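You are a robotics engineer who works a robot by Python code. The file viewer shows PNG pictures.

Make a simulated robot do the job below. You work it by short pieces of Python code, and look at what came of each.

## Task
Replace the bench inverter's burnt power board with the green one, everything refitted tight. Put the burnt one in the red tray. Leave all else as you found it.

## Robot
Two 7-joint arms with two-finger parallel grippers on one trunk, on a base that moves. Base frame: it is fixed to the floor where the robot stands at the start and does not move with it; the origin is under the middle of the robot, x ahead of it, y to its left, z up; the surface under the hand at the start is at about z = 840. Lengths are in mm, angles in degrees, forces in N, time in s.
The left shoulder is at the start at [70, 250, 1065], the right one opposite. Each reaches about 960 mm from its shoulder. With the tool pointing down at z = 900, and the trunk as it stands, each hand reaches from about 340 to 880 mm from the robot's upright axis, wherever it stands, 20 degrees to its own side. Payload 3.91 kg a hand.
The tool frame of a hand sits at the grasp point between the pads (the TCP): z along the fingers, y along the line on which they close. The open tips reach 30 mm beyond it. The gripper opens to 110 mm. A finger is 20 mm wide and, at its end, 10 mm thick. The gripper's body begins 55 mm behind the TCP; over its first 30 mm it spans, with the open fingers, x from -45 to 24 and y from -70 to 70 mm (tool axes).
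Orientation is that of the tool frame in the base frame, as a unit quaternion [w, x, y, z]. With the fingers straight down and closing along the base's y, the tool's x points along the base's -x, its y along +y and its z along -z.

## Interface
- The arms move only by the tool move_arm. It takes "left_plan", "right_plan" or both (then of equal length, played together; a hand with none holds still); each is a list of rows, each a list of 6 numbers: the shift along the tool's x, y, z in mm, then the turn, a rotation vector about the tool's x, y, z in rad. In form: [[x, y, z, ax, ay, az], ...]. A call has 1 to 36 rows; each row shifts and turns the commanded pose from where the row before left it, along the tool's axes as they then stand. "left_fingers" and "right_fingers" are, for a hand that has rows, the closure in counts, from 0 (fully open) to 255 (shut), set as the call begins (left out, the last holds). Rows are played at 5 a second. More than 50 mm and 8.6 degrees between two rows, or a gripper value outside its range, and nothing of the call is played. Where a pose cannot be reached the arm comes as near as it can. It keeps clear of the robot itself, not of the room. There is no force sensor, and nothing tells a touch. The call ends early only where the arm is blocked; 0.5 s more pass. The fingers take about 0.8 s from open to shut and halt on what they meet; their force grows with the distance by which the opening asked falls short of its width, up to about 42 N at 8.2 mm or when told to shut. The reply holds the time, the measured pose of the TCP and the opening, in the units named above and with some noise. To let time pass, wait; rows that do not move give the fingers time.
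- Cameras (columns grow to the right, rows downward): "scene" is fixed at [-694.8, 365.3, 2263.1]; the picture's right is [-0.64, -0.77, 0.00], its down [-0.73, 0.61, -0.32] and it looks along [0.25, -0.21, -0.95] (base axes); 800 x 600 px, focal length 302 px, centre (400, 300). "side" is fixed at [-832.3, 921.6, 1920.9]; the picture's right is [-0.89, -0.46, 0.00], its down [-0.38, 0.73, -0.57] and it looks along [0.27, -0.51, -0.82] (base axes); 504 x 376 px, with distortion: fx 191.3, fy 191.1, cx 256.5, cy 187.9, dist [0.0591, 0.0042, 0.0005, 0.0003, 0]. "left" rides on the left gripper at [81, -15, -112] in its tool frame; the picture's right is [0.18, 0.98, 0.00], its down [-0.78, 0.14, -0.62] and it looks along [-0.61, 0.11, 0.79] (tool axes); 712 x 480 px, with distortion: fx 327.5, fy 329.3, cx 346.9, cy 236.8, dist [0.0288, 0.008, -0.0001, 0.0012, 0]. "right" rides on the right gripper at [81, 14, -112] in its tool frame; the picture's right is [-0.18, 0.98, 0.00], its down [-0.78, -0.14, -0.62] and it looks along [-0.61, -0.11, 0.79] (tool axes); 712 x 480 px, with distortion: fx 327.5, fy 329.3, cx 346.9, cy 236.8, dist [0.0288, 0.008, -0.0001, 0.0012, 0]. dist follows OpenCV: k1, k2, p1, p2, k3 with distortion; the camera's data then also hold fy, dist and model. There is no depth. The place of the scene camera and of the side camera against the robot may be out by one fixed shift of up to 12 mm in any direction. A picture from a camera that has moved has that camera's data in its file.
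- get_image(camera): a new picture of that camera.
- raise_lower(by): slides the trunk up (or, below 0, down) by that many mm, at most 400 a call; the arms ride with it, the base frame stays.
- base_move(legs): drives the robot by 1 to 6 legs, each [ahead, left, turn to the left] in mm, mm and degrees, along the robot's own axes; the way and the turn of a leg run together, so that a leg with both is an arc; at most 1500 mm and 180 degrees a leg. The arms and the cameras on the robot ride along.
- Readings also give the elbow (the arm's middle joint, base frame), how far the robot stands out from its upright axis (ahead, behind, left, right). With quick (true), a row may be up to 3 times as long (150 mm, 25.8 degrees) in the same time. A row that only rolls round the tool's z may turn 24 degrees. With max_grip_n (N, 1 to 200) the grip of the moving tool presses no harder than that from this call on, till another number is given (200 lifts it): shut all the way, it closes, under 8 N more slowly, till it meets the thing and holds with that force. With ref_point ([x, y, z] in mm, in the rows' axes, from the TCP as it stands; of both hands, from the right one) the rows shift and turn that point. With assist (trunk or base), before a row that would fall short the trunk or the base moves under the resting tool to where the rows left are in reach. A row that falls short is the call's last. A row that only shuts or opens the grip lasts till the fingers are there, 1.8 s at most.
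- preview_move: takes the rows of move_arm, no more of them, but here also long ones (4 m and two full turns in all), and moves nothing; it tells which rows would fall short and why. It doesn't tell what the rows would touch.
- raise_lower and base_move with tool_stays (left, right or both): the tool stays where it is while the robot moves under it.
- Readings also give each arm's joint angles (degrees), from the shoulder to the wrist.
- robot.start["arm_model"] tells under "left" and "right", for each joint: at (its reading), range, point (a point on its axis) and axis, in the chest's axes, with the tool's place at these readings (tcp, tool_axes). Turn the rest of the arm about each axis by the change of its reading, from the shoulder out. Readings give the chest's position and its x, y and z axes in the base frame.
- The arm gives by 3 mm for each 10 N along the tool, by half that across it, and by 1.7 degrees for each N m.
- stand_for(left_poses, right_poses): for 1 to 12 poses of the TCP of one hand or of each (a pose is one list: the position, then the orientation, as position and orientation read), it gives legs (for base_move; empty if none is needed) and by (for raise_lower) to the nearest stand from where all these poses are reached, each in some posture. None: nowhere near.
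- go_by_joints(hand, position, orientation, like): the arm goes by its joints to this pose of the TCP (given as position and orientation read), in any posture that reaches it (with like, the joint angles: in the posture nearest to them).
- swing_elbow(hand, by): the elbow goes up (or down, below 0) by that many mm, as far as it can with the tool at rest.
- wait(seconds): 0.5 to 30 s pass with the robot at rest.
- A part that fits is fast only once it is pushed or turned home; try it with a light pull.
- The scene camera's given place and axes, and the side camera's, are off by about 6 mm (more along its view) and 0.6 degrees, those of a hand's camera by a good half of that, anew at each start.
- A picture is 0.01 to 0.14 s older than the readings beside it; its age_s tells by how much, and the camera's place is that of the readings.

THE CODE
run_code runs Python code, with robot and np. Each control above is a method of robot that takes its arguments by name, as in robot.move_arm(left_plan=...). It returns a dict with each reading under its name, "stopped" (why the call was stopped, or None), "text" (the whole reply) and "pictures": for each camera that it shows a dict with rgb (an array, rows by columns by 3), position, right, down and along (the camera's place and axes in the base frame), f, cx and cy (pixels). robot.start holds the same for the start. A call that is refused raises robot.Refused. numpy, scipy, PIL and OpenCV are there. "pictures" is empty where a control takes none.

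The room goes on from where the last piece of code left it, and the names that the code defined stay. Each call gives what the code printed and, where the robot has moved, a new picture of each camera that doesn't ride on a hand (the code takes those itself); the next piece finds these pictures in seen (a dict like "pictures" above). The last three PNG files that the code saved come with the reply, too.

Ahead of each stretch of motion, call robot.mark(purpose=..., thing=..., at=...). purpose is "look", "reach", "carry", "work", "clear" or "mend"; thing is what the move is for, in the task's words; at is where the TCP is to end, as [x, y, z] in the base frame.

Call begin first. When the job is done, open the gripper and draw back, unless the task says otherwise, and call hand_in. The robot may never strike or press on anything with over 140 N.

Request:
begin()

```text
The code runs in /workdir/runs/start0.
time_s: 0.0
left_position: [576.3, -40.4, 1108.7]
left_orientation: [-0.001, 0.0, 1.0, 0.001]
left_gripper_width: 110.0
left_joint angles: [100.0, 6.5, -67.2, 77.5, 95.1, -115.2, 74.2]
left_elbow: [462.4, 274.5, 1139.4]
right_position: [422.3, -560.8, 1069.4]
right_orientation: [-0.001, -0.001, 1.0, 0.001]
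right_gripper_width: 110.1
right_joint angles: [12.4, 105.8, 4.5, 104.2, 109.5, -102.3, 15.2]
right_elbow: [67.8, -634.2, 1175.0]
trunk travel left (down, up): [-500.0, 440.0]
robot x, y, heading: [-3.6, 1.6, -0.1]
stands out: [626.0, 290.0, 355.0, 711.0]
chest position: [2.7, -2.3, 1066.1]
chest axes: [[1.0, 0.0, -0.0033], [0.0, 1.0, 0.0021], [0.0033, -0.0021, 1.0]]
at 0 s; pictures: scene, side
```

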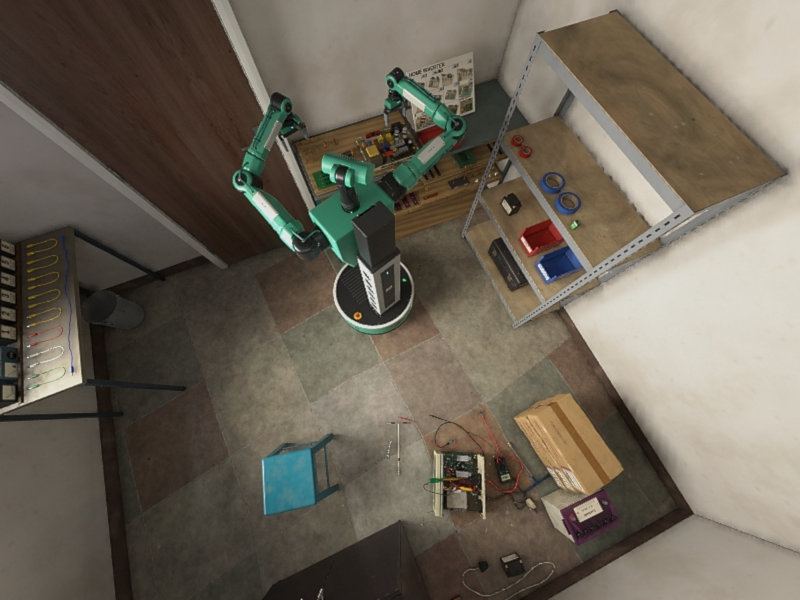

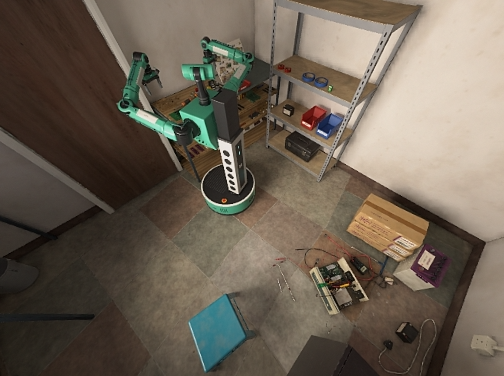

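```python
from PIL import Image
import cv2, json
print(robot.start.keys())
print({k:v for k,v in robot.start.items() if k not in('pictures','text')})
L=robot.get_image(camera='left'); R=robot.get_image(camera='right')
print(L['text'])
print({k:v for k,v in L['pictures']['left'].items() if k!='rgb'})
Image.fromarray(L['pictures']['left']['rgb']).resize((1424,960),Image.LANCZOS).save('l.png')
Image.fromarray(R['pictures']['right']['rgb']).resize((1424,960),Image.LANCZOS).save('r.png')
s=robot.start['pictures']['scene']['rgb']
Image.fromarray(s[40:260,260:540]).resize((1400,1100),Image.LANCZOS).save('s.png')
```

```text
dict_keys(['stopped', 'text', 'time_s', 'left_position', 'left_orientation', 'left_gripper_width', 'left_joint angles', 'left_elbow', 'right_position', 'right_orientation', 'right_gripper_width', 'right_joint angles', 'right_elbow', 'trunk travel left (down, up)', 'robot x, y, heading', 'stands out', 'chest position', 'chest axes', 'pictures', 'arm_model'])
{'stopped': None, 'time_s': 0.0, 'left_position': [576.3, -40.4, 1108.7], 'left_orientation': [-0.001, 0.0, 1.0, 0.001], 'left_gripper_width': 110.0, 'left_joint angles': [100.0, 6.5, -67.2, 77.5, 95.1, -115.2, 74.2], 'left_elbow': [462.4, 274.5, 1139.4], 'right_position': [422.3, -560.8, 1069.4], 'right_orientation': [-0.001, -0.001, 1.0, 0.001], 'right_gripper_width': 110.1, 'right_joint angles': [12.4, 105.8, 4.5, 104.2, 109.5, -102.3, 15.2], 'right_elbow': [67.8, -634.2, 1175.0], 'trunk travel left (down, up)': [-500.0, 440.0], 'robot x, y, heading': [-3.6, 1.6, -0.1], 'stands out': [626.0, 290.0, 355.0, 711.0], 'chest position': [2.7, -2.3, 1066.1], 'chest axes': [[1.0, 0.0, -0.0033], [0.0, 1.0, 0.0021], [0.0033, -0.0021, 1.0]], 'arm_model': {'left': {'at': [100.02, 6.54, -67.24, 77.5, 95.15, -115.24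, 74.16], 'range': [[-66.0, 170.0], [-23.0, 147.0], [-147.0, 147.0], [2.0, 144.0], [-164.0, 164.0], [-115.0, 115.0], [-172.0, 172.0]], 'point': [[66.5, 176.6, 0.2], [66.5, 252.2, 0.0], [183.8, 265.9, 21.1], [458.3, 279.6, 78.4], [506.3, 182.9, 131.0], [568.1, -35.7, 239.1], [568.4, -35.9, 184.1]], 'axis': [[0.0, -1.0, 0.0021], [-0.1773, 0.002, 0.9842], [-0.9778, -0.1142, -0.1759], [0.2068, -0.3862, -0.8989], [-0.2456, 0.8689, -0.4298], [-0.9618, -0.2738, -0.0039], [-0.0048, 0.0026, 1.0]], 'slides': [False, False, False, False, False, False, False], 'tcp': [569.0, -36.2, 49.1], 'tool_axes': [[-1.0, -0.0008, -0.0048], [-0.0008, 1.0, -0.0026], [0.0048, -0.0026, -1.0]]}, 'right': {'at': [12.42, 105.78, 4.48, 104.21, 109.52, -102.25, 15.18], 'range': [[-66.0, 170.0], [-23.0, 147.0], [-147.0, 147.0], [2.0, 144.0], [-164.0, 164.0], [-115.0, 115.0], [-172.0, 172.0]], 'point': [[66.5, -172.2, 0.9], [66.5, -247.8, 1.1], [59.4, -363.2, 33.1], [61.9, -632.1, 113.8], [176.9, -620.2, 146.0], [413.9, -555.5, 200.5], [414.2, -555.6, 145.5]], 'axis': [[0.0, -1.0, 0.0021], [-0.9759, -0.0004, -0.2182], [-0.0593, -0.9618, 0.2673], [-0.2855, 0.273, 0.9187], [0.9418, 0.2572, 0.2163], [0.2624, -0.9649, 0.0046], [0.0053, -0.0033, -1.0]], 'slides': [False, False, False, False, False, False, False], 'tcp': [414.9, -556.1, 10.5], 'tool_axes': [[-1.0, -0.0005, -0.0053], [-0.0005, 1.0, -0.0033], [0.0053, -0.0033, -1.0]]}}}
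taken
{'position': array([ 494.7,  -56.2, 1221.4]), 'right': array([-0.1803,  0.9837,  0.0027]), 'down': array([0.7763, 0.1405, 0.6144]), 'along': array([ 0.604 ,  0.113 , -0.7889]), 'f': 327.5, 'cx': 346.9, 'cy': 236.8, 'fy': 329.3, 'dist': array([ 0.0288,  0.008 , -0.0001,  0.0012,  0.    ]), 'model': 'radial', 'age_s': 0.099}
at 0 s; pictures: l.png, r.png, s.png
```

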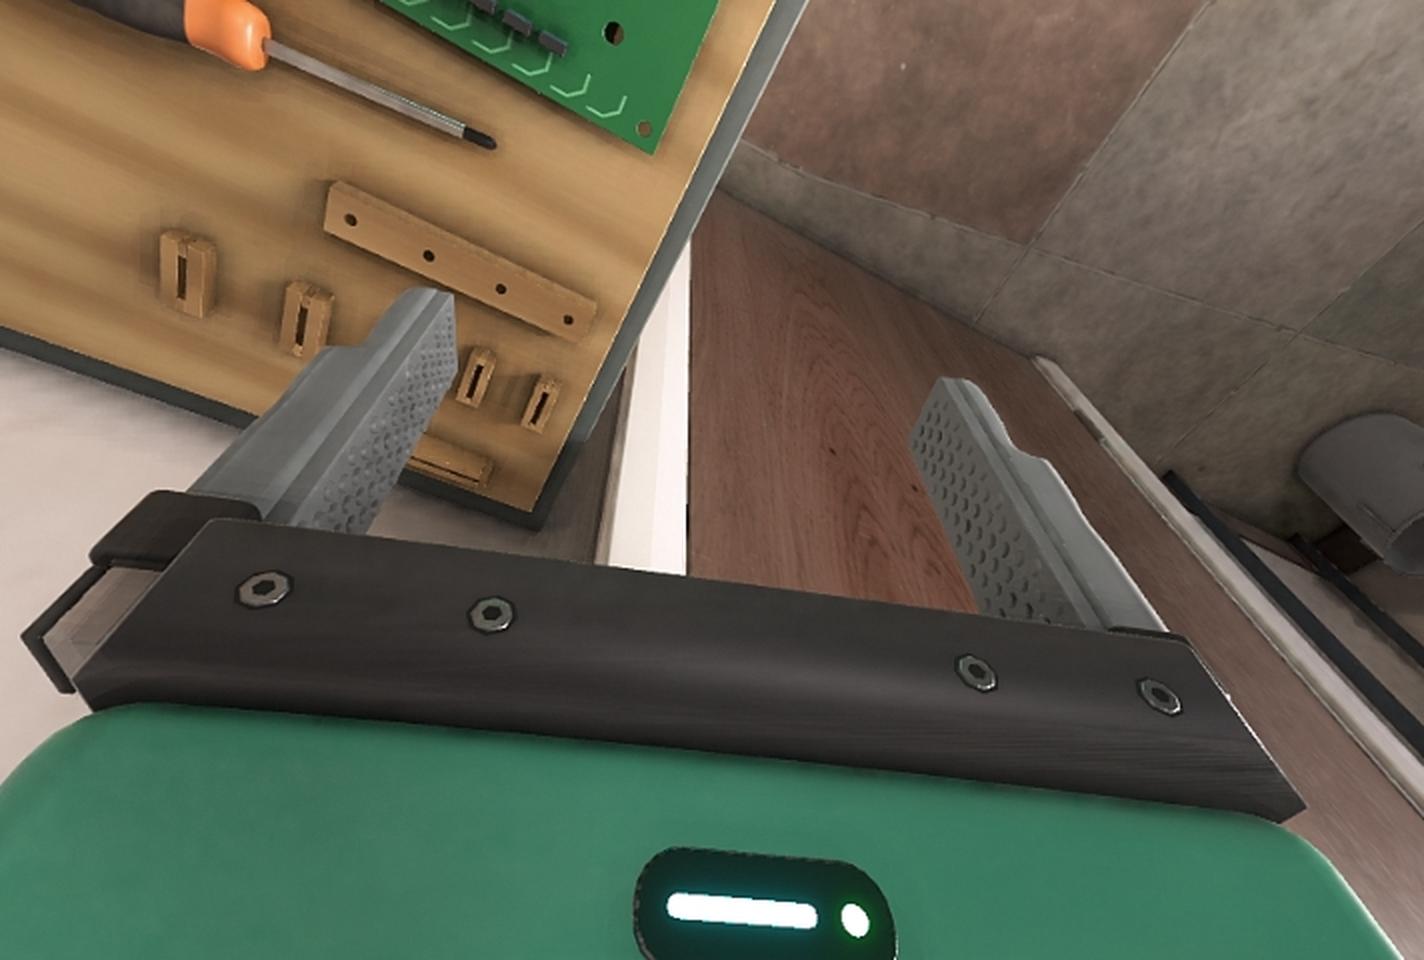

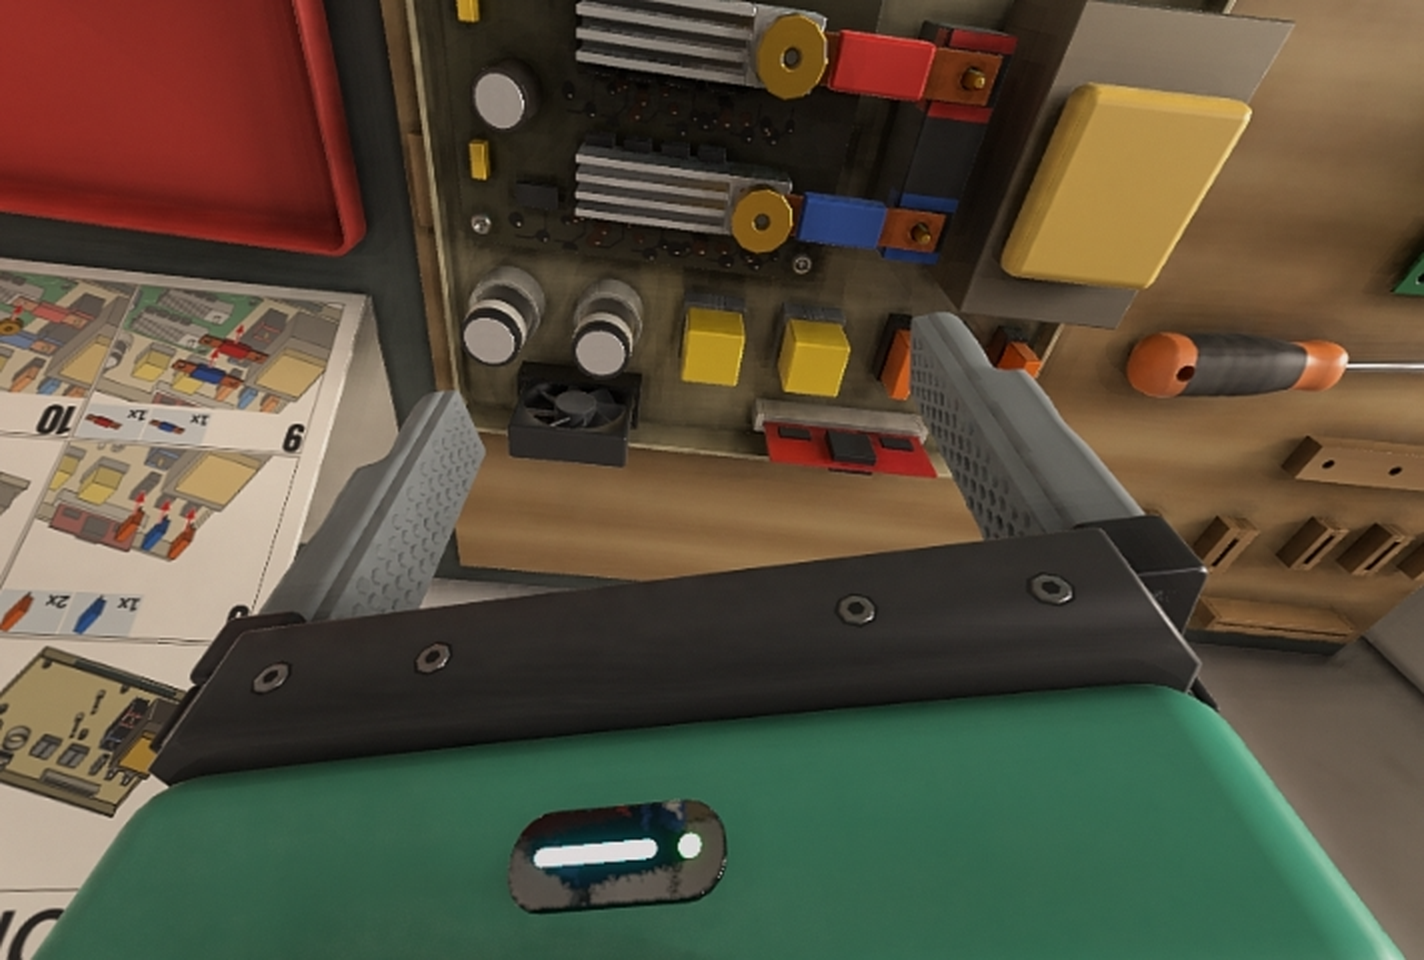

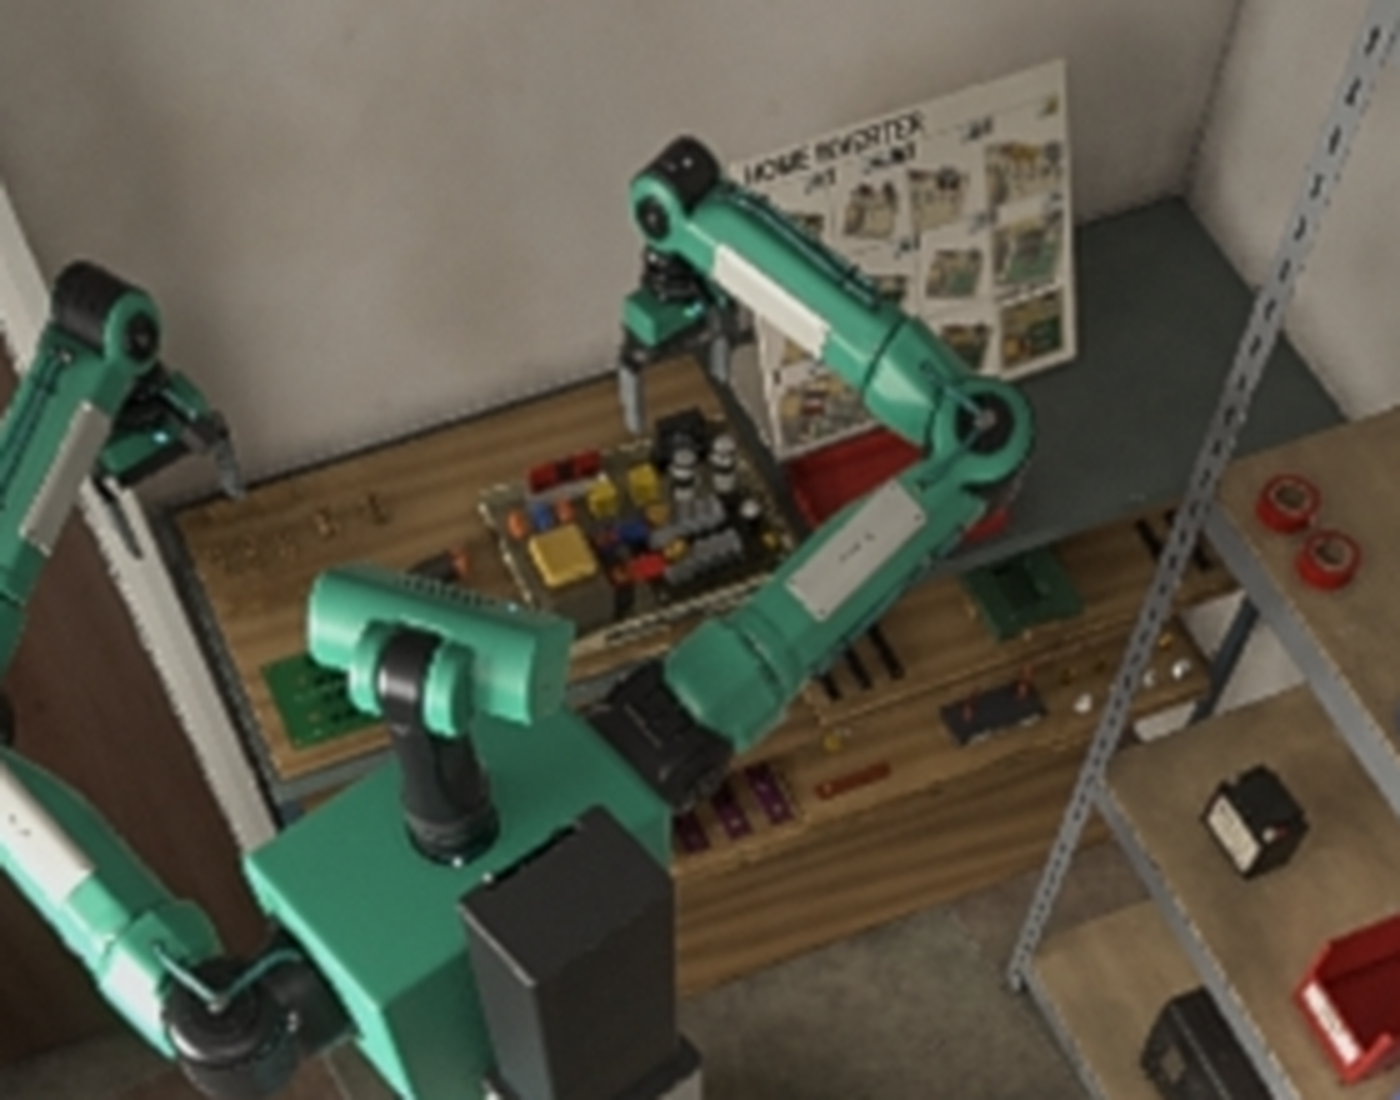

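```python
from scipy.spatial.transform import Rotation as Rot
def cam_R(p): 
    return np.array([p['right'],p['down'],p['along']],float)
def camK(p):
    return np.array([[p['f'],0,p['cx']],[0,p.get('fy',p['f']),p['cy']],[0,0,1.]]), np.array(p.get('dist',np.zeros(5)),float)
def proj(p,X):
    X=np.atleast_2d(np.array(X,float)); K,d=camK(p)
    c=(X-np.array(p['position']))@cam_R(p).T
    z=np.where(c[:,2]>1e-3,c[:,2],np.nan)
    x=c[:,0]/z; y=c[:,1]/z; r2=x*x+y*y
    k=1+d[0]*r2+d[1]*r2**2+d[4]*r2**3
    xd=x*k+2*d[2]*x*y+d[3]*(r2+2*x*x); yd=y*k+d[2]*(r2+2*y*y)+2*d[3]*x*y
    return np.stack([K[0,0]*xd+K[0,2],K[1,1]*yd+K[1,2]],1)
def ray(p,uv):
    K,d=camK(p)
    n=cv2.undistortPointsIter(np.array(uv,float).reshape(-1,1,2),K,d,None,None,(cv2.TERM_CRITERIA_COUNT,50,0)).reshape(-1,2)
    v=np.c_[n,np.ones(len(n))]@cam_R(p)
    return v/np.linalg.norm(v,axis=1,keepdims=True)
def onz(p,uv,z):
    v=ray(p,uv); o=np.array(p['position'])
    return o+v*((z-o[2])/v[:,2:3])
def tri(obs):
    A=np.zeros((3,3));b=np.zeros(3);rs=[]
    for p,uv in obs:
        v=ray(p,uv)[0]; M=np.eye(3)-np.outer(v,v); A+=M; b+=M@np.array(p['position']); rs.append((M,np.array(p['position'])))
    X=np.linalg.solve(A,b)
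    return X,[round(float(np.linalg.norm(M@(X-o))),2) for M,o in rs]
def warp(p,O,ux,uy,w,h,s):
    # plane image: pixel (i,j) -> O+ux*i*s+uy*j*s
    jj,ii=np.mgrid[0:h,0:w]
    X=np.array(O,float)+ii.reshape(-1,1)*s*np.array(ux,float)+jj.reshape(-1,1)*s*np.array(uy,float)
    uv=np.nan_to_num(proj(p,X),nan=-10).clip(-1e4,1e4).astype(np.float32).reshape(h,w,2)
    return cv2.remap(p['rgb'],uv[...,0],uv[...,1],cv2.INTER_CUBIC)
def save(a,name,k=1):
    im=Image.fromarray(a)
    if k!=1: im=im.resize((int(a.shape[1]*k),int(a.shape[0]*k)),Image.LANCZOS)
    im.save(name)
L0=L['pictures']['left']; R0=R['pictures']['right']; S0=robot.start['pictures']['scene']; D0=robot.start['pictures']['side']
def topmap(p,x0,x1,y0,y1,z,s,grid=100):
    w=int((y1-y0)/s);h=int((x1-x0)/s)
    a=warp(p,[x1,y1,z],[0,-1,0],[-1,0,0],w,h,s).copy()
    if grid:
      for x in np.arange(np.ceil(x0/grid)*grid,x1,grid):
        j=int((x1-x)/s); cv2.line(a,(0,j),(w,j),(0,255,255),1); cv2.putText(a,str(int(x)),(2,j-2),0,0.45,(0,255,255),1)
      for y in np.arange(np.ceil(y0/grid)*grid,y1,grid):
        i=int((y1-y)/s); cv2.line(a,(i,0),(i,h),(0,255,255),1); cv2.putText(a,str(int(y)),(i+2,12),0,0.45,(0,255,255),1)
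    return a
save(topmap(S0,-200,1000,-1300,200,840,1.1),'a.png')
save(topmap(R0,0,900,-1000,100,840,0.9),'b.png')
save(topmap(L0,0,900,-700,200,840,0.9),'c.png')
```

```text
at 0 s; pictures: a.png, b.png, c.png
```

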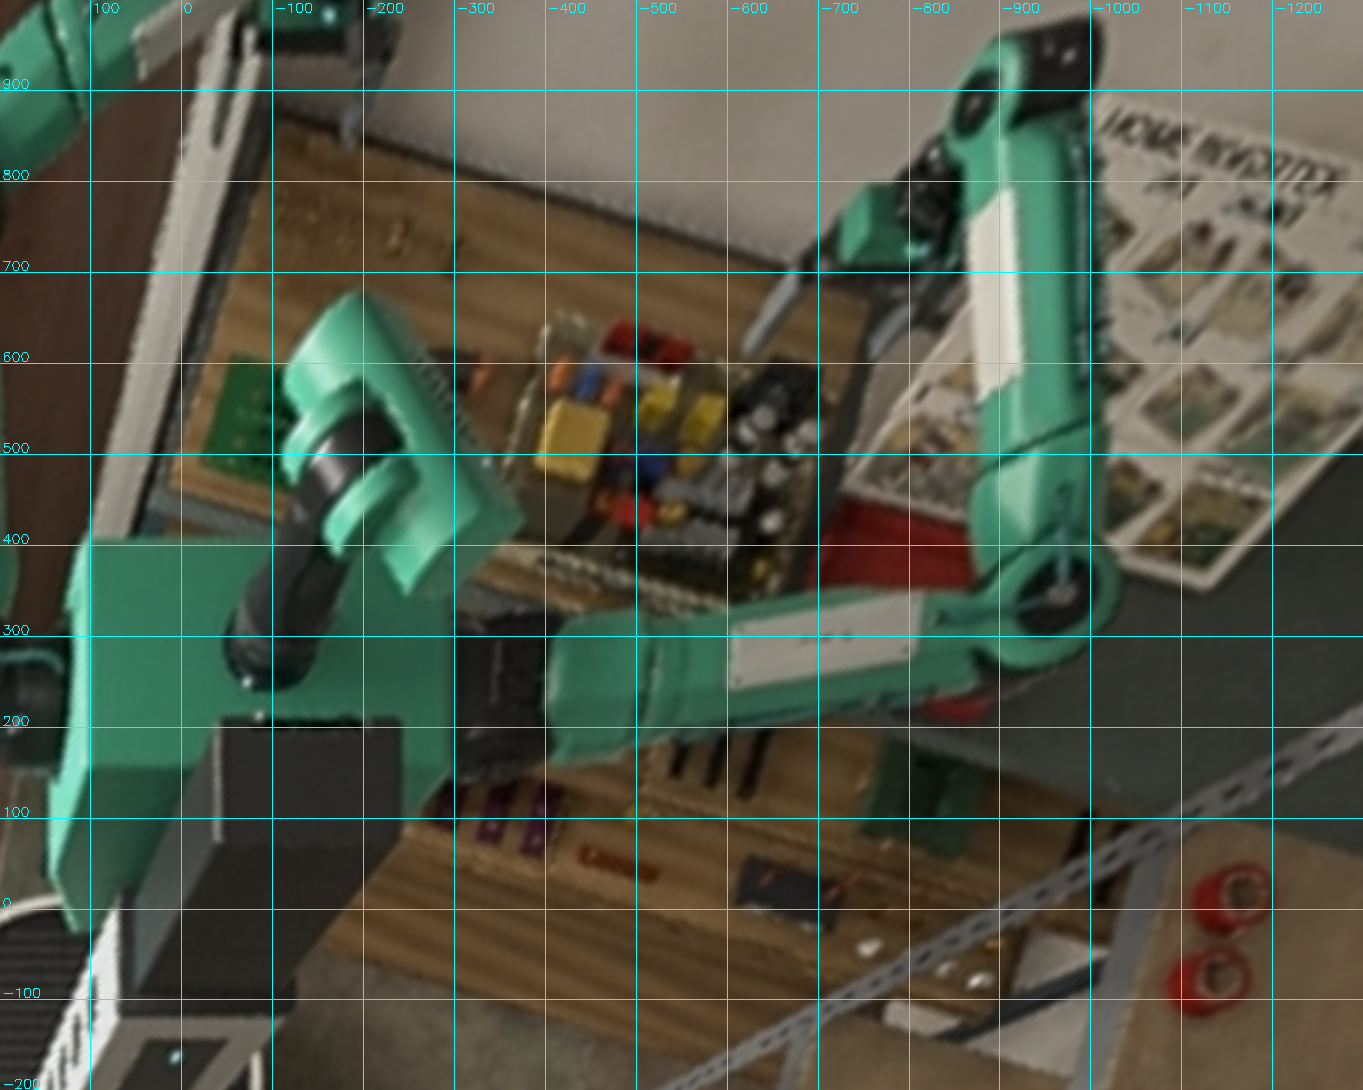

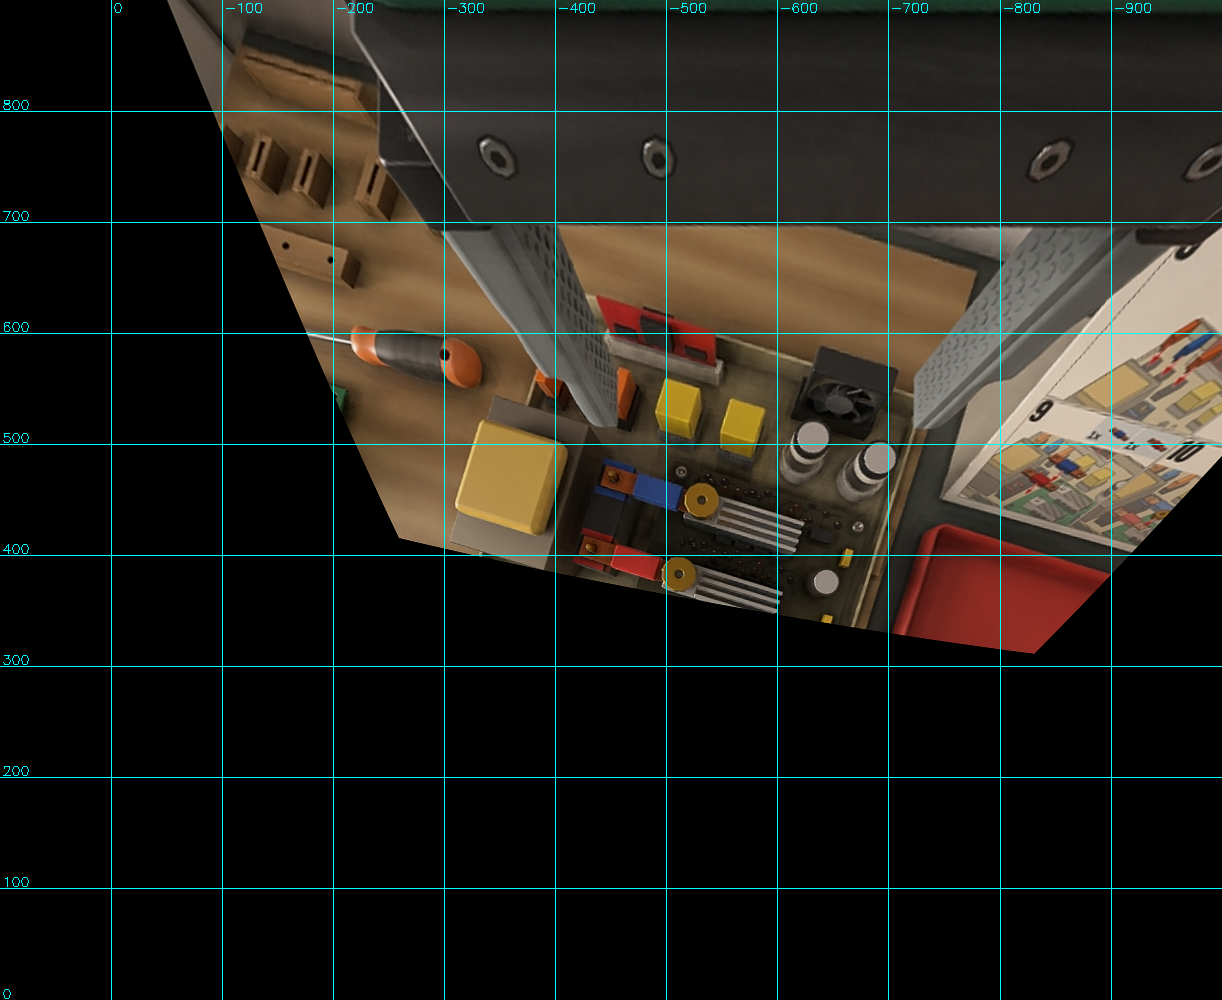

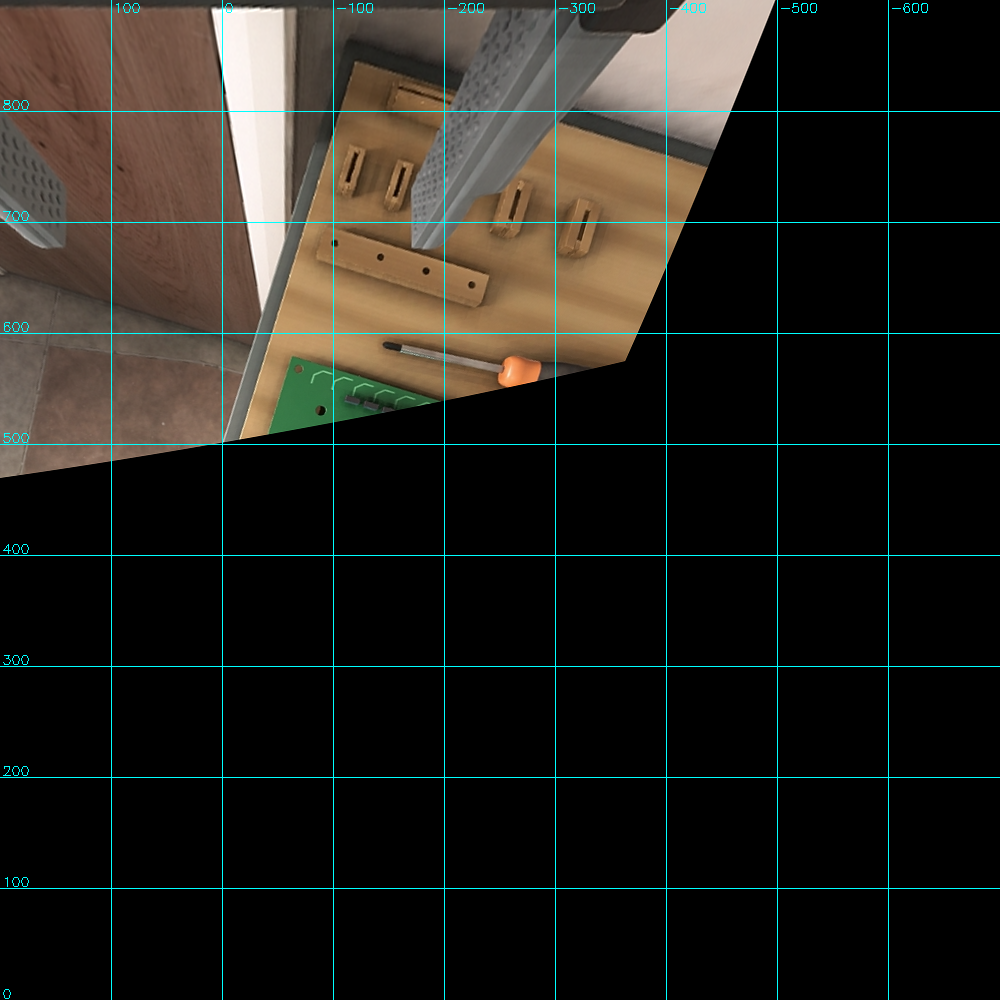

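```python
a=onz(L0,[[532/2,512/2],[775/2,2/2]],840); print(a, np.degrees(np.arctan2(*(a[0]-a[1])[[1,0]])))
b=onz(R0,[[460/2,565/2],[1345/2,645/2]],840); print(b, np.degrees(np.arctan2(*(b[1]-b[0])[[1,0]]))-90)
th=np.radians(-16); U=np.array([np.cos(th),np.sin(th),0]); V=np.array([-np.sin(th),np.cos(th),0]); Z=np.array([0,0,1.])
B=np.array([U,V,Z])
print('bl',onz(S0,[[416,131.4]],840)@B.T, onz(R0,[[366/2,294/2]],840)@B.T)
br=onz(S0,[[475,111.4]],840)[0]; print('br',B@br)
v=ray(S0,[472.4,52.4])[0]; o=np.array(S0['position']); t=((br-o)@V)/(v@V); print('tr',B@(o+t*v))
save(np.ascontiguousarray(R0['rgb'][110:480,0:220][::-1,::-1]),'a.png',3.5)
save(D0['rgb'][20:150,130:300],'b.png',7)
```

```text
[[ 845.70048898 -117.71652016  840.        ]
 [ 505.84996789  -14.53328557  840.        ]] -16.889002599910523
[[ 656.73670055 -778.7710252   840.        ]
 [ 863.19610434 -116.34839924  840.        ]] -17.310858845792623
bl [[ 644.26265149 -575.34138877  840.        ]] [[ 639.45454249 -593.47925034  840.        ]]
br [ 643.05470137 -988.16743035  840.        ]
tr [ 798.21382171 -988.16743035 1092.97564025]
at 0 s; pictures: a.png, b.png
```

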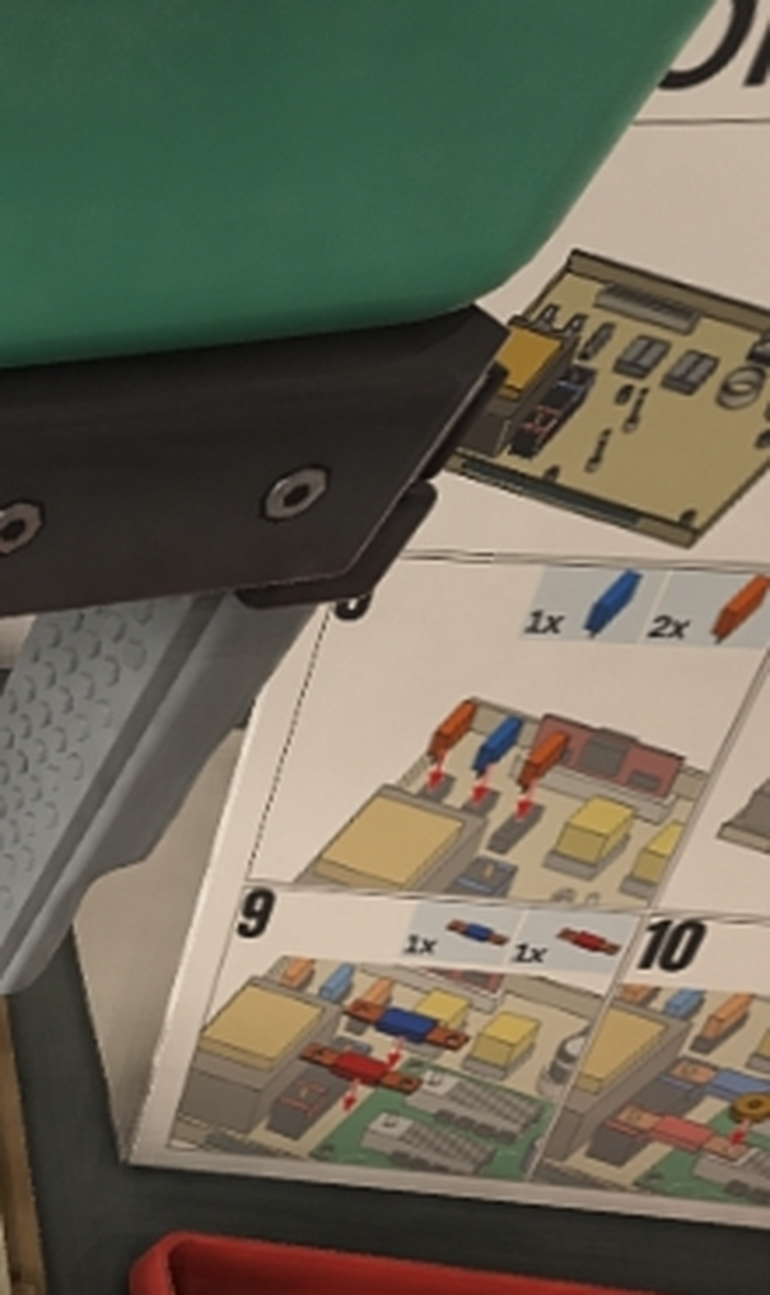

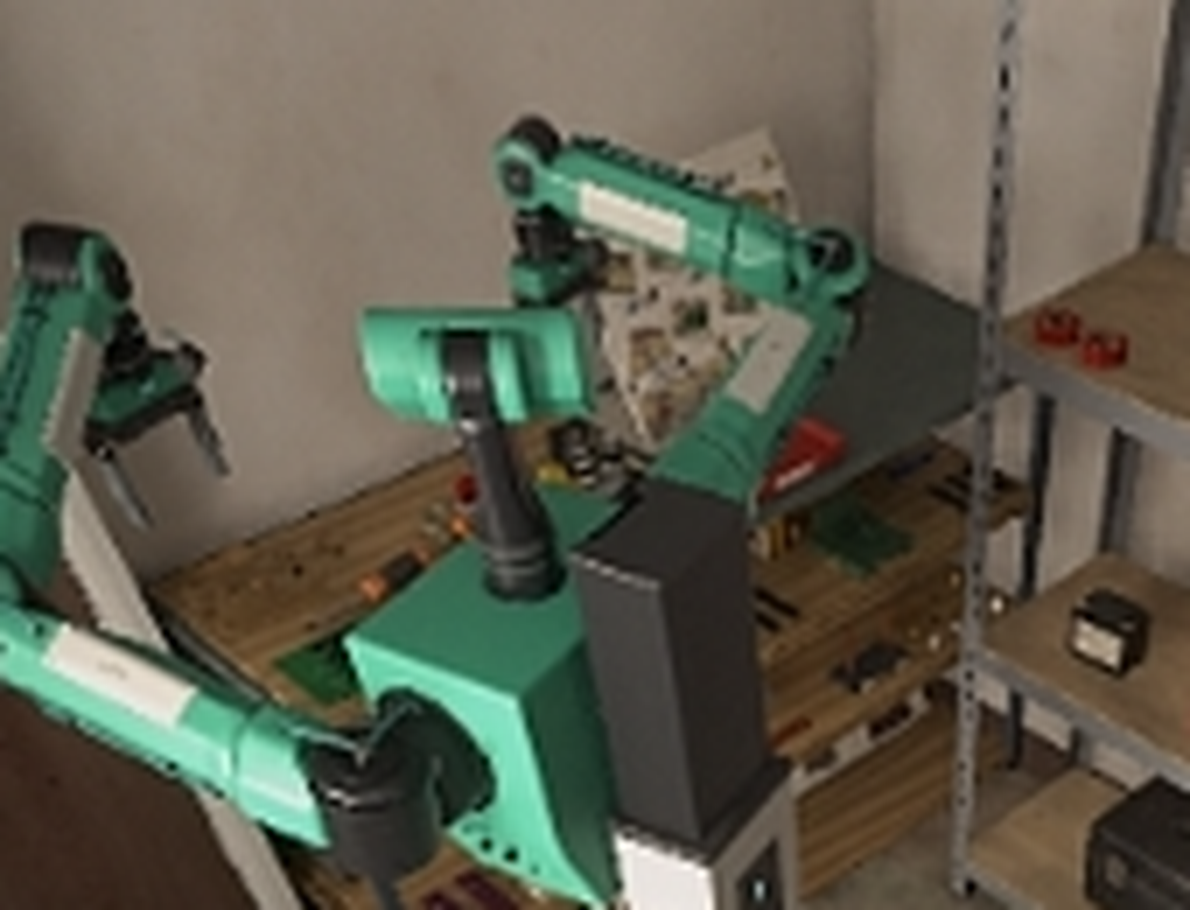

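```python
th=np.radians(-17); U=np.array([np.cos(th),np.sin(th),0]); V=np.array([-np.sin(th),np.cos(th),0]); B=np.array([U,V,Z])
def W(*p):
    p=np.array(p[0] if len(p)==1 else p,float); return p@B
def Bn(X): return np.array(X,float)@B.T
np.set_printoptions(precision=1,suppress=True,linewidth=160)
print('rack legs',Bn(onz(S0,[[462,236],[514,326]],0)))
print('rack top',tri([(S0,[539,33]),(D0,[277,0])]))
def bmap(p,u0,u1,v0,v1,z,s,grid=100,col=(0,255,255)):
    w=int((v1-v0)/s);h=int((u1-u0)/s)
    a=warp(p,W(u1,v1,z),-V,-U,w,h,s).copy()
    if grid:
      for x in np.arange(np.ceil(u0/grid)*grid,u1,grid):
        j=int(round((u1-x)/s)); 
        cv2.putText(a,str(int(x)),(2,j-2),0,0.45,col,1)
        for y in np.arange(np.ceil(v0/grid)*grid,v1,grid):
          i=int(round((v1-y)/s)); cv2.drawMarker(a,(i,j),col,0,7,1)
      for y in np.arange(np.ceil(v0/grid)*grid,v1,grid):
        i=int(round((v1-y)/s)); cv2.putText(a,str(int(y)),(i+2,12),0,0.45,col,1)
    return a
save(bmap(S0,-800,1200,-1700,700,0,2,200),'a.png')
save(bmap(S0,0,1000,-1300,300,840,1.2,100),'b.png')
save(S0['rgb'][150:350,320:560],'c.png',5)
```

```text
rack legs [[ 271.  -870.9    0. ]
 [-593.1 -883.3    0. ]]
rack top (array([ -26.4, -904.3, 1501.7]), [17.66, 17.66])
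at 0 s; pictures: a.png, b.png, c.png
```

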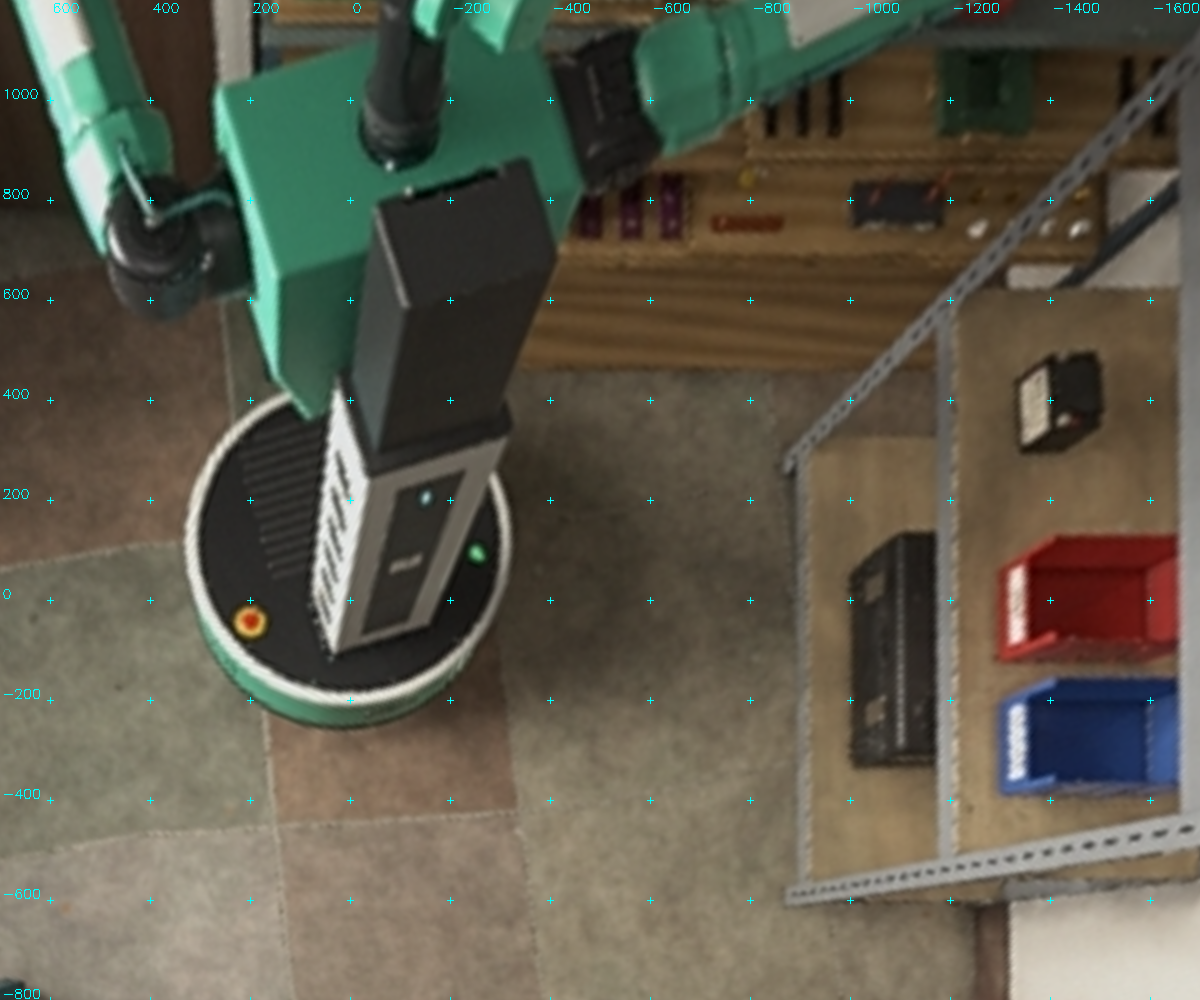

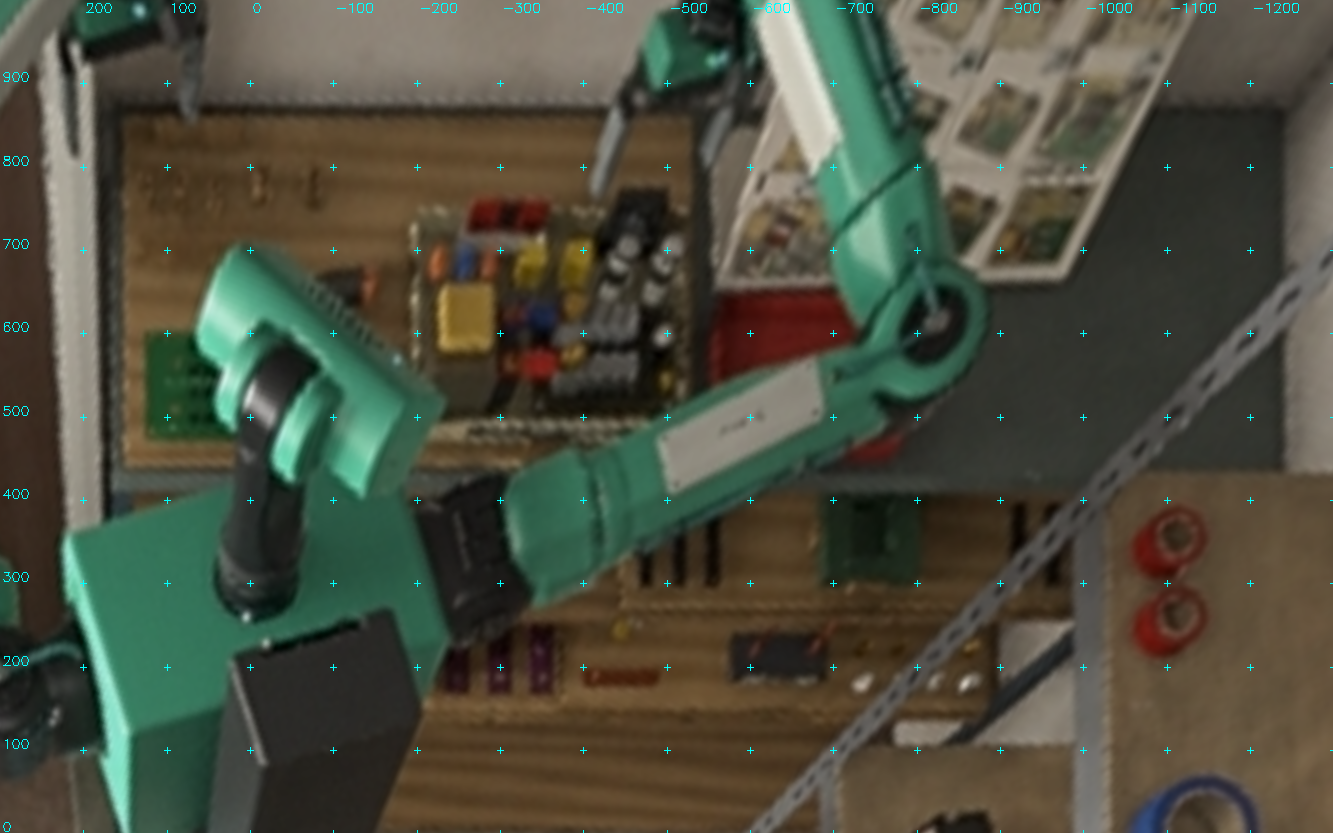

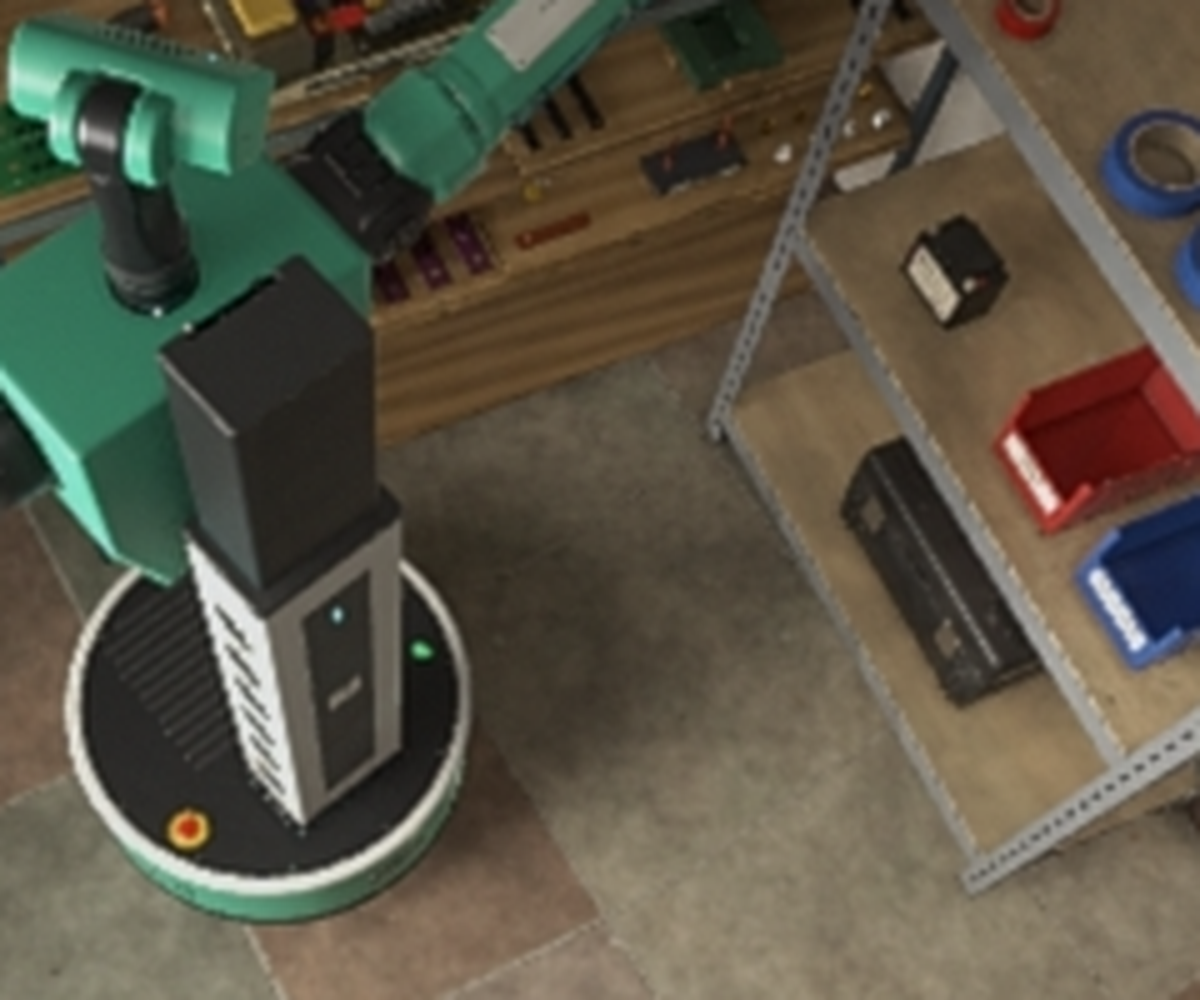

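```python
from scipy.spatial.transform import Slerp
def q2R(q): return Rot.from_quat([q[1],q[2],q[3],q[0]]).as_matrix()
def R2q(Rm):
    q=Rot.from_matrix(Rm).as_quat(); return [float(q[3]),float(q[0]),float(q[1]),float(q[2])]
def Rz(d): return Rot.from_euler('z',d,degrees=True).as_matrix()
def Ry(d): return Rot.from_euler('y',d,degrees=True).as_matrix()
def Rx(d): return Rot.from_euler('x',d,degrees=True).as_matrix()
DOWN=np.diag([-1.,1,-1])
# all poses below are in BENCH axes (u,v,z)
def ori(yaw=0,tilt=0,roll=0):   # tilt>0: fingers swing forward (away from camera side); roll: about forward axis
    return Rz(yaw)@Rx(roll)@Ry(-tilt)@DOWN
last=robot.start
def meas(h,r=None):
    r=r or last
    return Bn(r[h+'_position']), B@q2R(r[h+'_orientation'])
cmd={h:meas(h) for h in('left','right')}
CAM={}
for h,p in(('left',L0),('right',R0)):
    P,Rm=meas(h); CAM[h]=(Rm.T@(Bn(p['position'])-P), Rm.T@B@cam_R(p).T); print(h,CAM[h][0],np.round(CAM[h][1].T*1000))
def vcam(h,P,Rm):
    p=dict(L0 if h=='left' else R0); c=np.array(P)+Rm@CAM[h][0]; A=B.T@Rm@CAM[h][1]
    p.update(position=W(c),right=A[:,0],down=A[:,1],along=A[:,2]); return p
def seg(a,b,step=45,astep=8,n=None):
    rv=Rot.from_matrix(a[1].T@b[1]).as_rotvec()
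    n=n or max(1,int(np.ceil(max(np.linalg.norm(b[0]-a[0])/step,np.degrees(np.linalg.norm(rv))/astep)-1e-9)))
    return [(a[0]+(b[0]-a[0])*k/n, a[1]@Rot.from_rotvec(rv*k/n).as_matrix()) for k in range(1,n+1)]
def rows_of(start,poses):
    out=[];P,Rm=start
    for p,r in poses:
        out.append([float(x) for x in np.r_[Rm.T@(p-P),Rot.from_matrix(Rm.T@r).as_rotvec()]]); P,Rm=p,r
    return out
def plan(h,wps,step=45,astep=8,start=None):
    cur=start or cmd[h]; ps=[]
    for w in wps:
        t=(np.array(w[0],float),cur[1] if w[1] is None else w[1])
        ps+=seg(cur,t,w[2] if len(w)>2 else step,w[3] if len(w)>3 else astep); cur=t
    return ps
def prev(h,ps):
    r=robot.preview_move(**{h+'_plan':rows_of(cmd[h],ps)}); print(r['text']); return r
sheet=np.array([[632,-595,840],[632,-1000,840],[790,-1000,1093],[790,-595,1093]])
for P,o in(([500,-590,1100],ori(-30,30)),([500,-640,1100],ori(-25,32)),([520,-620,1110],ori(-30,28))):
    c=vcam('right',P,o); print(Bn(c['position']),proj(c,W(sheet)).tolist())
prev('right',plan('right',[([500,-640,1100],ori(-25,32))]))
print(cmd)
```

```text
left [  81.8  -15.6 -112.6] [[ 180.  984.   -0.]
 [-775.  142. -616.]
 [-606.  111.  788.]]
right [  81.4   15.2 -112.7] [[-179.  984.    2.]
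 [-775. -140. -616.]
 [-606. -112.  788.]]
[ 397.7 -513.4 1156.9] [[401.89064851022675, 29.883408008402], [196.56558637343025, 185.46350865868988], [270.4141373774827, 340.96787090587395], [509.93854293615345, 293.86006122294214]]
[ 389.7 -571.8 1152.4] [[439.0940147405807, -7.3337652512998375], [186.95998958397269, 159.72331280060712], [264.88394296686346, 329.65847934523237], [533.2213004154739, 281.43174000083013]]
[ 419.5 -544.5 1171.3] [[417.8222170173434, -2.2457592673414126], [197.5182385463207, 176.86613260660005], [272.4826669135011, 341.54419071730626], [535.9707311937451, 283.1746855344131]]
every row is in reach
{'left': (array([ 562.9,  129.9, 1108.7]), array([[-1. , -0.3, -0. ],
       [-0.3,  1. ,  0. ],
       [ 0. ,  0. , -1. ]])), 'right': (array([ 567.8, -412.8, 1069.4]), array([[-1. , -0.3, -0. ],
       [-0.3,  1. ,  0. ],
       [ 0. ,  0. , -1. ]]))}
at 0 s; pictures: scene, side
```

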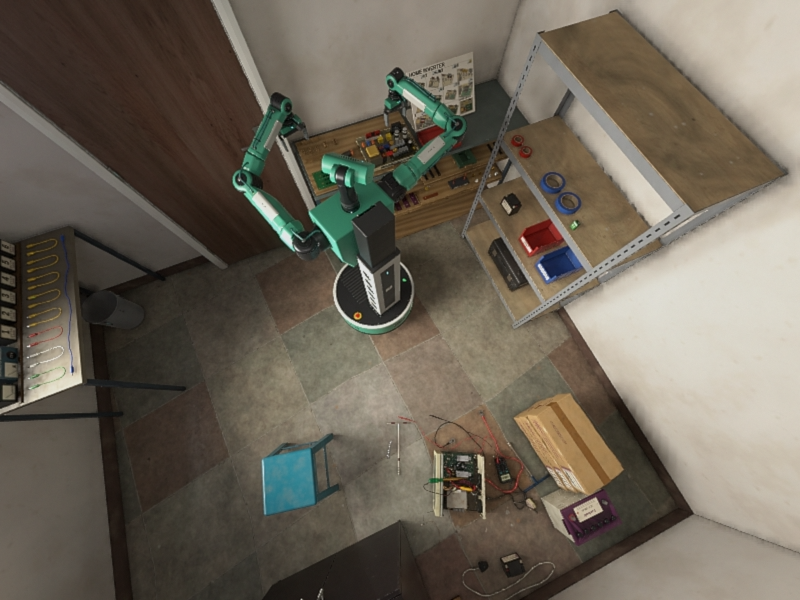

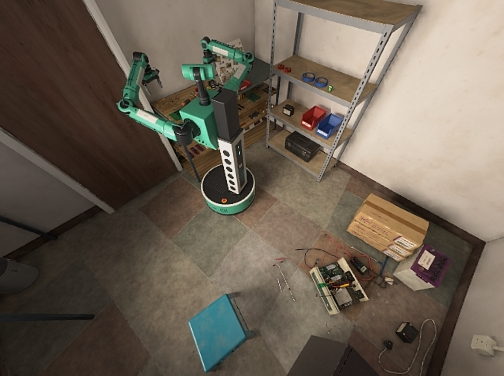

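```python
LOG=[]
def upd(r):
    global last
    last=r
    if r.get('stopped'): print('STOPPED:',r['stopped'])
    return r
def status(h):
    P,Rm=meas(h); e=P-cmd[h][0]; a=np.degrees(Rot.from_matrix(Rm@cmd[h][1].T).as_rotvec())
    print(h,'t',last['time_s'],'pos',P,'err',e,'aerr',a,'w',last[h+'_gripper_width'],'j',last[h+'_joint angles'],'elb',Bn(last[h+'_elbow']))
def play(h,ps,fingers=None,quiet=False,**kw):
    for i in range(0,len(ps),36):
        ch=ps[i:i+36]; a={h+'_plan':rows_of(cmd[h],ch)}
        if fingers is not None and i==0: a[h+'_fingers']=int(fingers)
        r=upd(robot.move_arm(**a,**kw)); LOG.append(r['text'])
        cmd[h]=ch[-1]
        if r.get('stopped'):
            print(r['text']); status(h); raise RuntimeError('stopped')
    if not quiet: status(h)
    return r
def go(h,wps,fingers=None,step=45,astep=8,quiet=False,**kw):
    return play(h,plan(h,wps,step,astep),fingers,quiet,**kw)
def mark(purpose,thing,at): robot.mark(purpose=purpose,thing=thing,at=[round(float(x),1) for x in W(at)])
PICS={}
def snap(h,name=None,n=3):
    ps=[robot.get_image(camera=h)['pictures'][h] for _ in range(n+1)][1:]
    p=dict(ps[-1]); p['rgb']=np.mean([q['rgb'].astype(np.float32) for q in ps],0).round().astype(np.uint8)
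    for k in('position','right','down','along'): p[k]=np.mean([np.array(q[k],float) for q in ps],0)
    p['cmd']=cmd.get(h); p['hand']=h
    if name: PICS[name]=p
    return p
def show(p,name,box=None,k=2,flip=True):
    a=p['rgb'] if box is None else p['rgb'][box[1]:box[3],box[0]:box[2]]
    save(np.ascontiguousarray(a[::-1,::-1] if flip else a),name,k)
mark('look','instruction sheet of the bench inverter',[515,-650,1090])
r=go('right',[([515,-650,1090],ori(-27,33))])
print(r['text']); print(r['pictures'].keys())
p=snap('right','sheet')
show(p,'a.png')
up=np.array([158,0,253.]);up/=np.linalg.norm(up)
save(warp(p,W(np.array([630,-575,840])+up*320),-V,-W(up),1500,1150,0.3),'b.png')
```

```text
right t 2.6 pos [ 512.2 -648.4 1092.4] err [-2.8  1.6  2.4] aerr [ 0.1  0.  -0.1] w 110.1 j [58.3, 128.1, -51.2, 103.7, 95.8, -68.0, 29.8] elb [  49.3 -586.4 1199.7]
time_s: 2.6
left_position: [576.0, -40.2, 1108.7]
left_orientation: [-0.002, 0.0, 1.0, 0.001]
left_gripper_width: 110.0
left_joint angles: [100.0, 6.5, -67.3, 77.4, 95.1, -115.3, 74.0]
left_elbow: [462.4, 274.5, 1139.4]
right_position: [300.2, -769.8, 1092.4]
right_orientation: [0.263, 0.36, 0.889, -0.106]
right_gripper_width: 110.1
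right_joint angles: [58.3, 128.1, -51.2, 103.7, 95.8, -68.0, 29.8]
right_elbow: [-124.3, -575.2, 1199.7]
right joints allow a turn about the tool's z of: [150.0, -200.0]
trunk travel left (down, up): [-500.0, 440.0]
robot x, y, heading: [-3.6, 1.6, -0.1]
stands out: [626.0, 290.0, 355.0, 834.0]
chest position: [3.5, -2.3, 1065.1]
chest axes: [[1.0, -0.0001, -0.0025], [0.0001, 1.0, 0.0021], [0.0025, -0.0021, 1.0]]
dict_keys([])
at 3 s; pictures: scene, side, a.png, b.png
```

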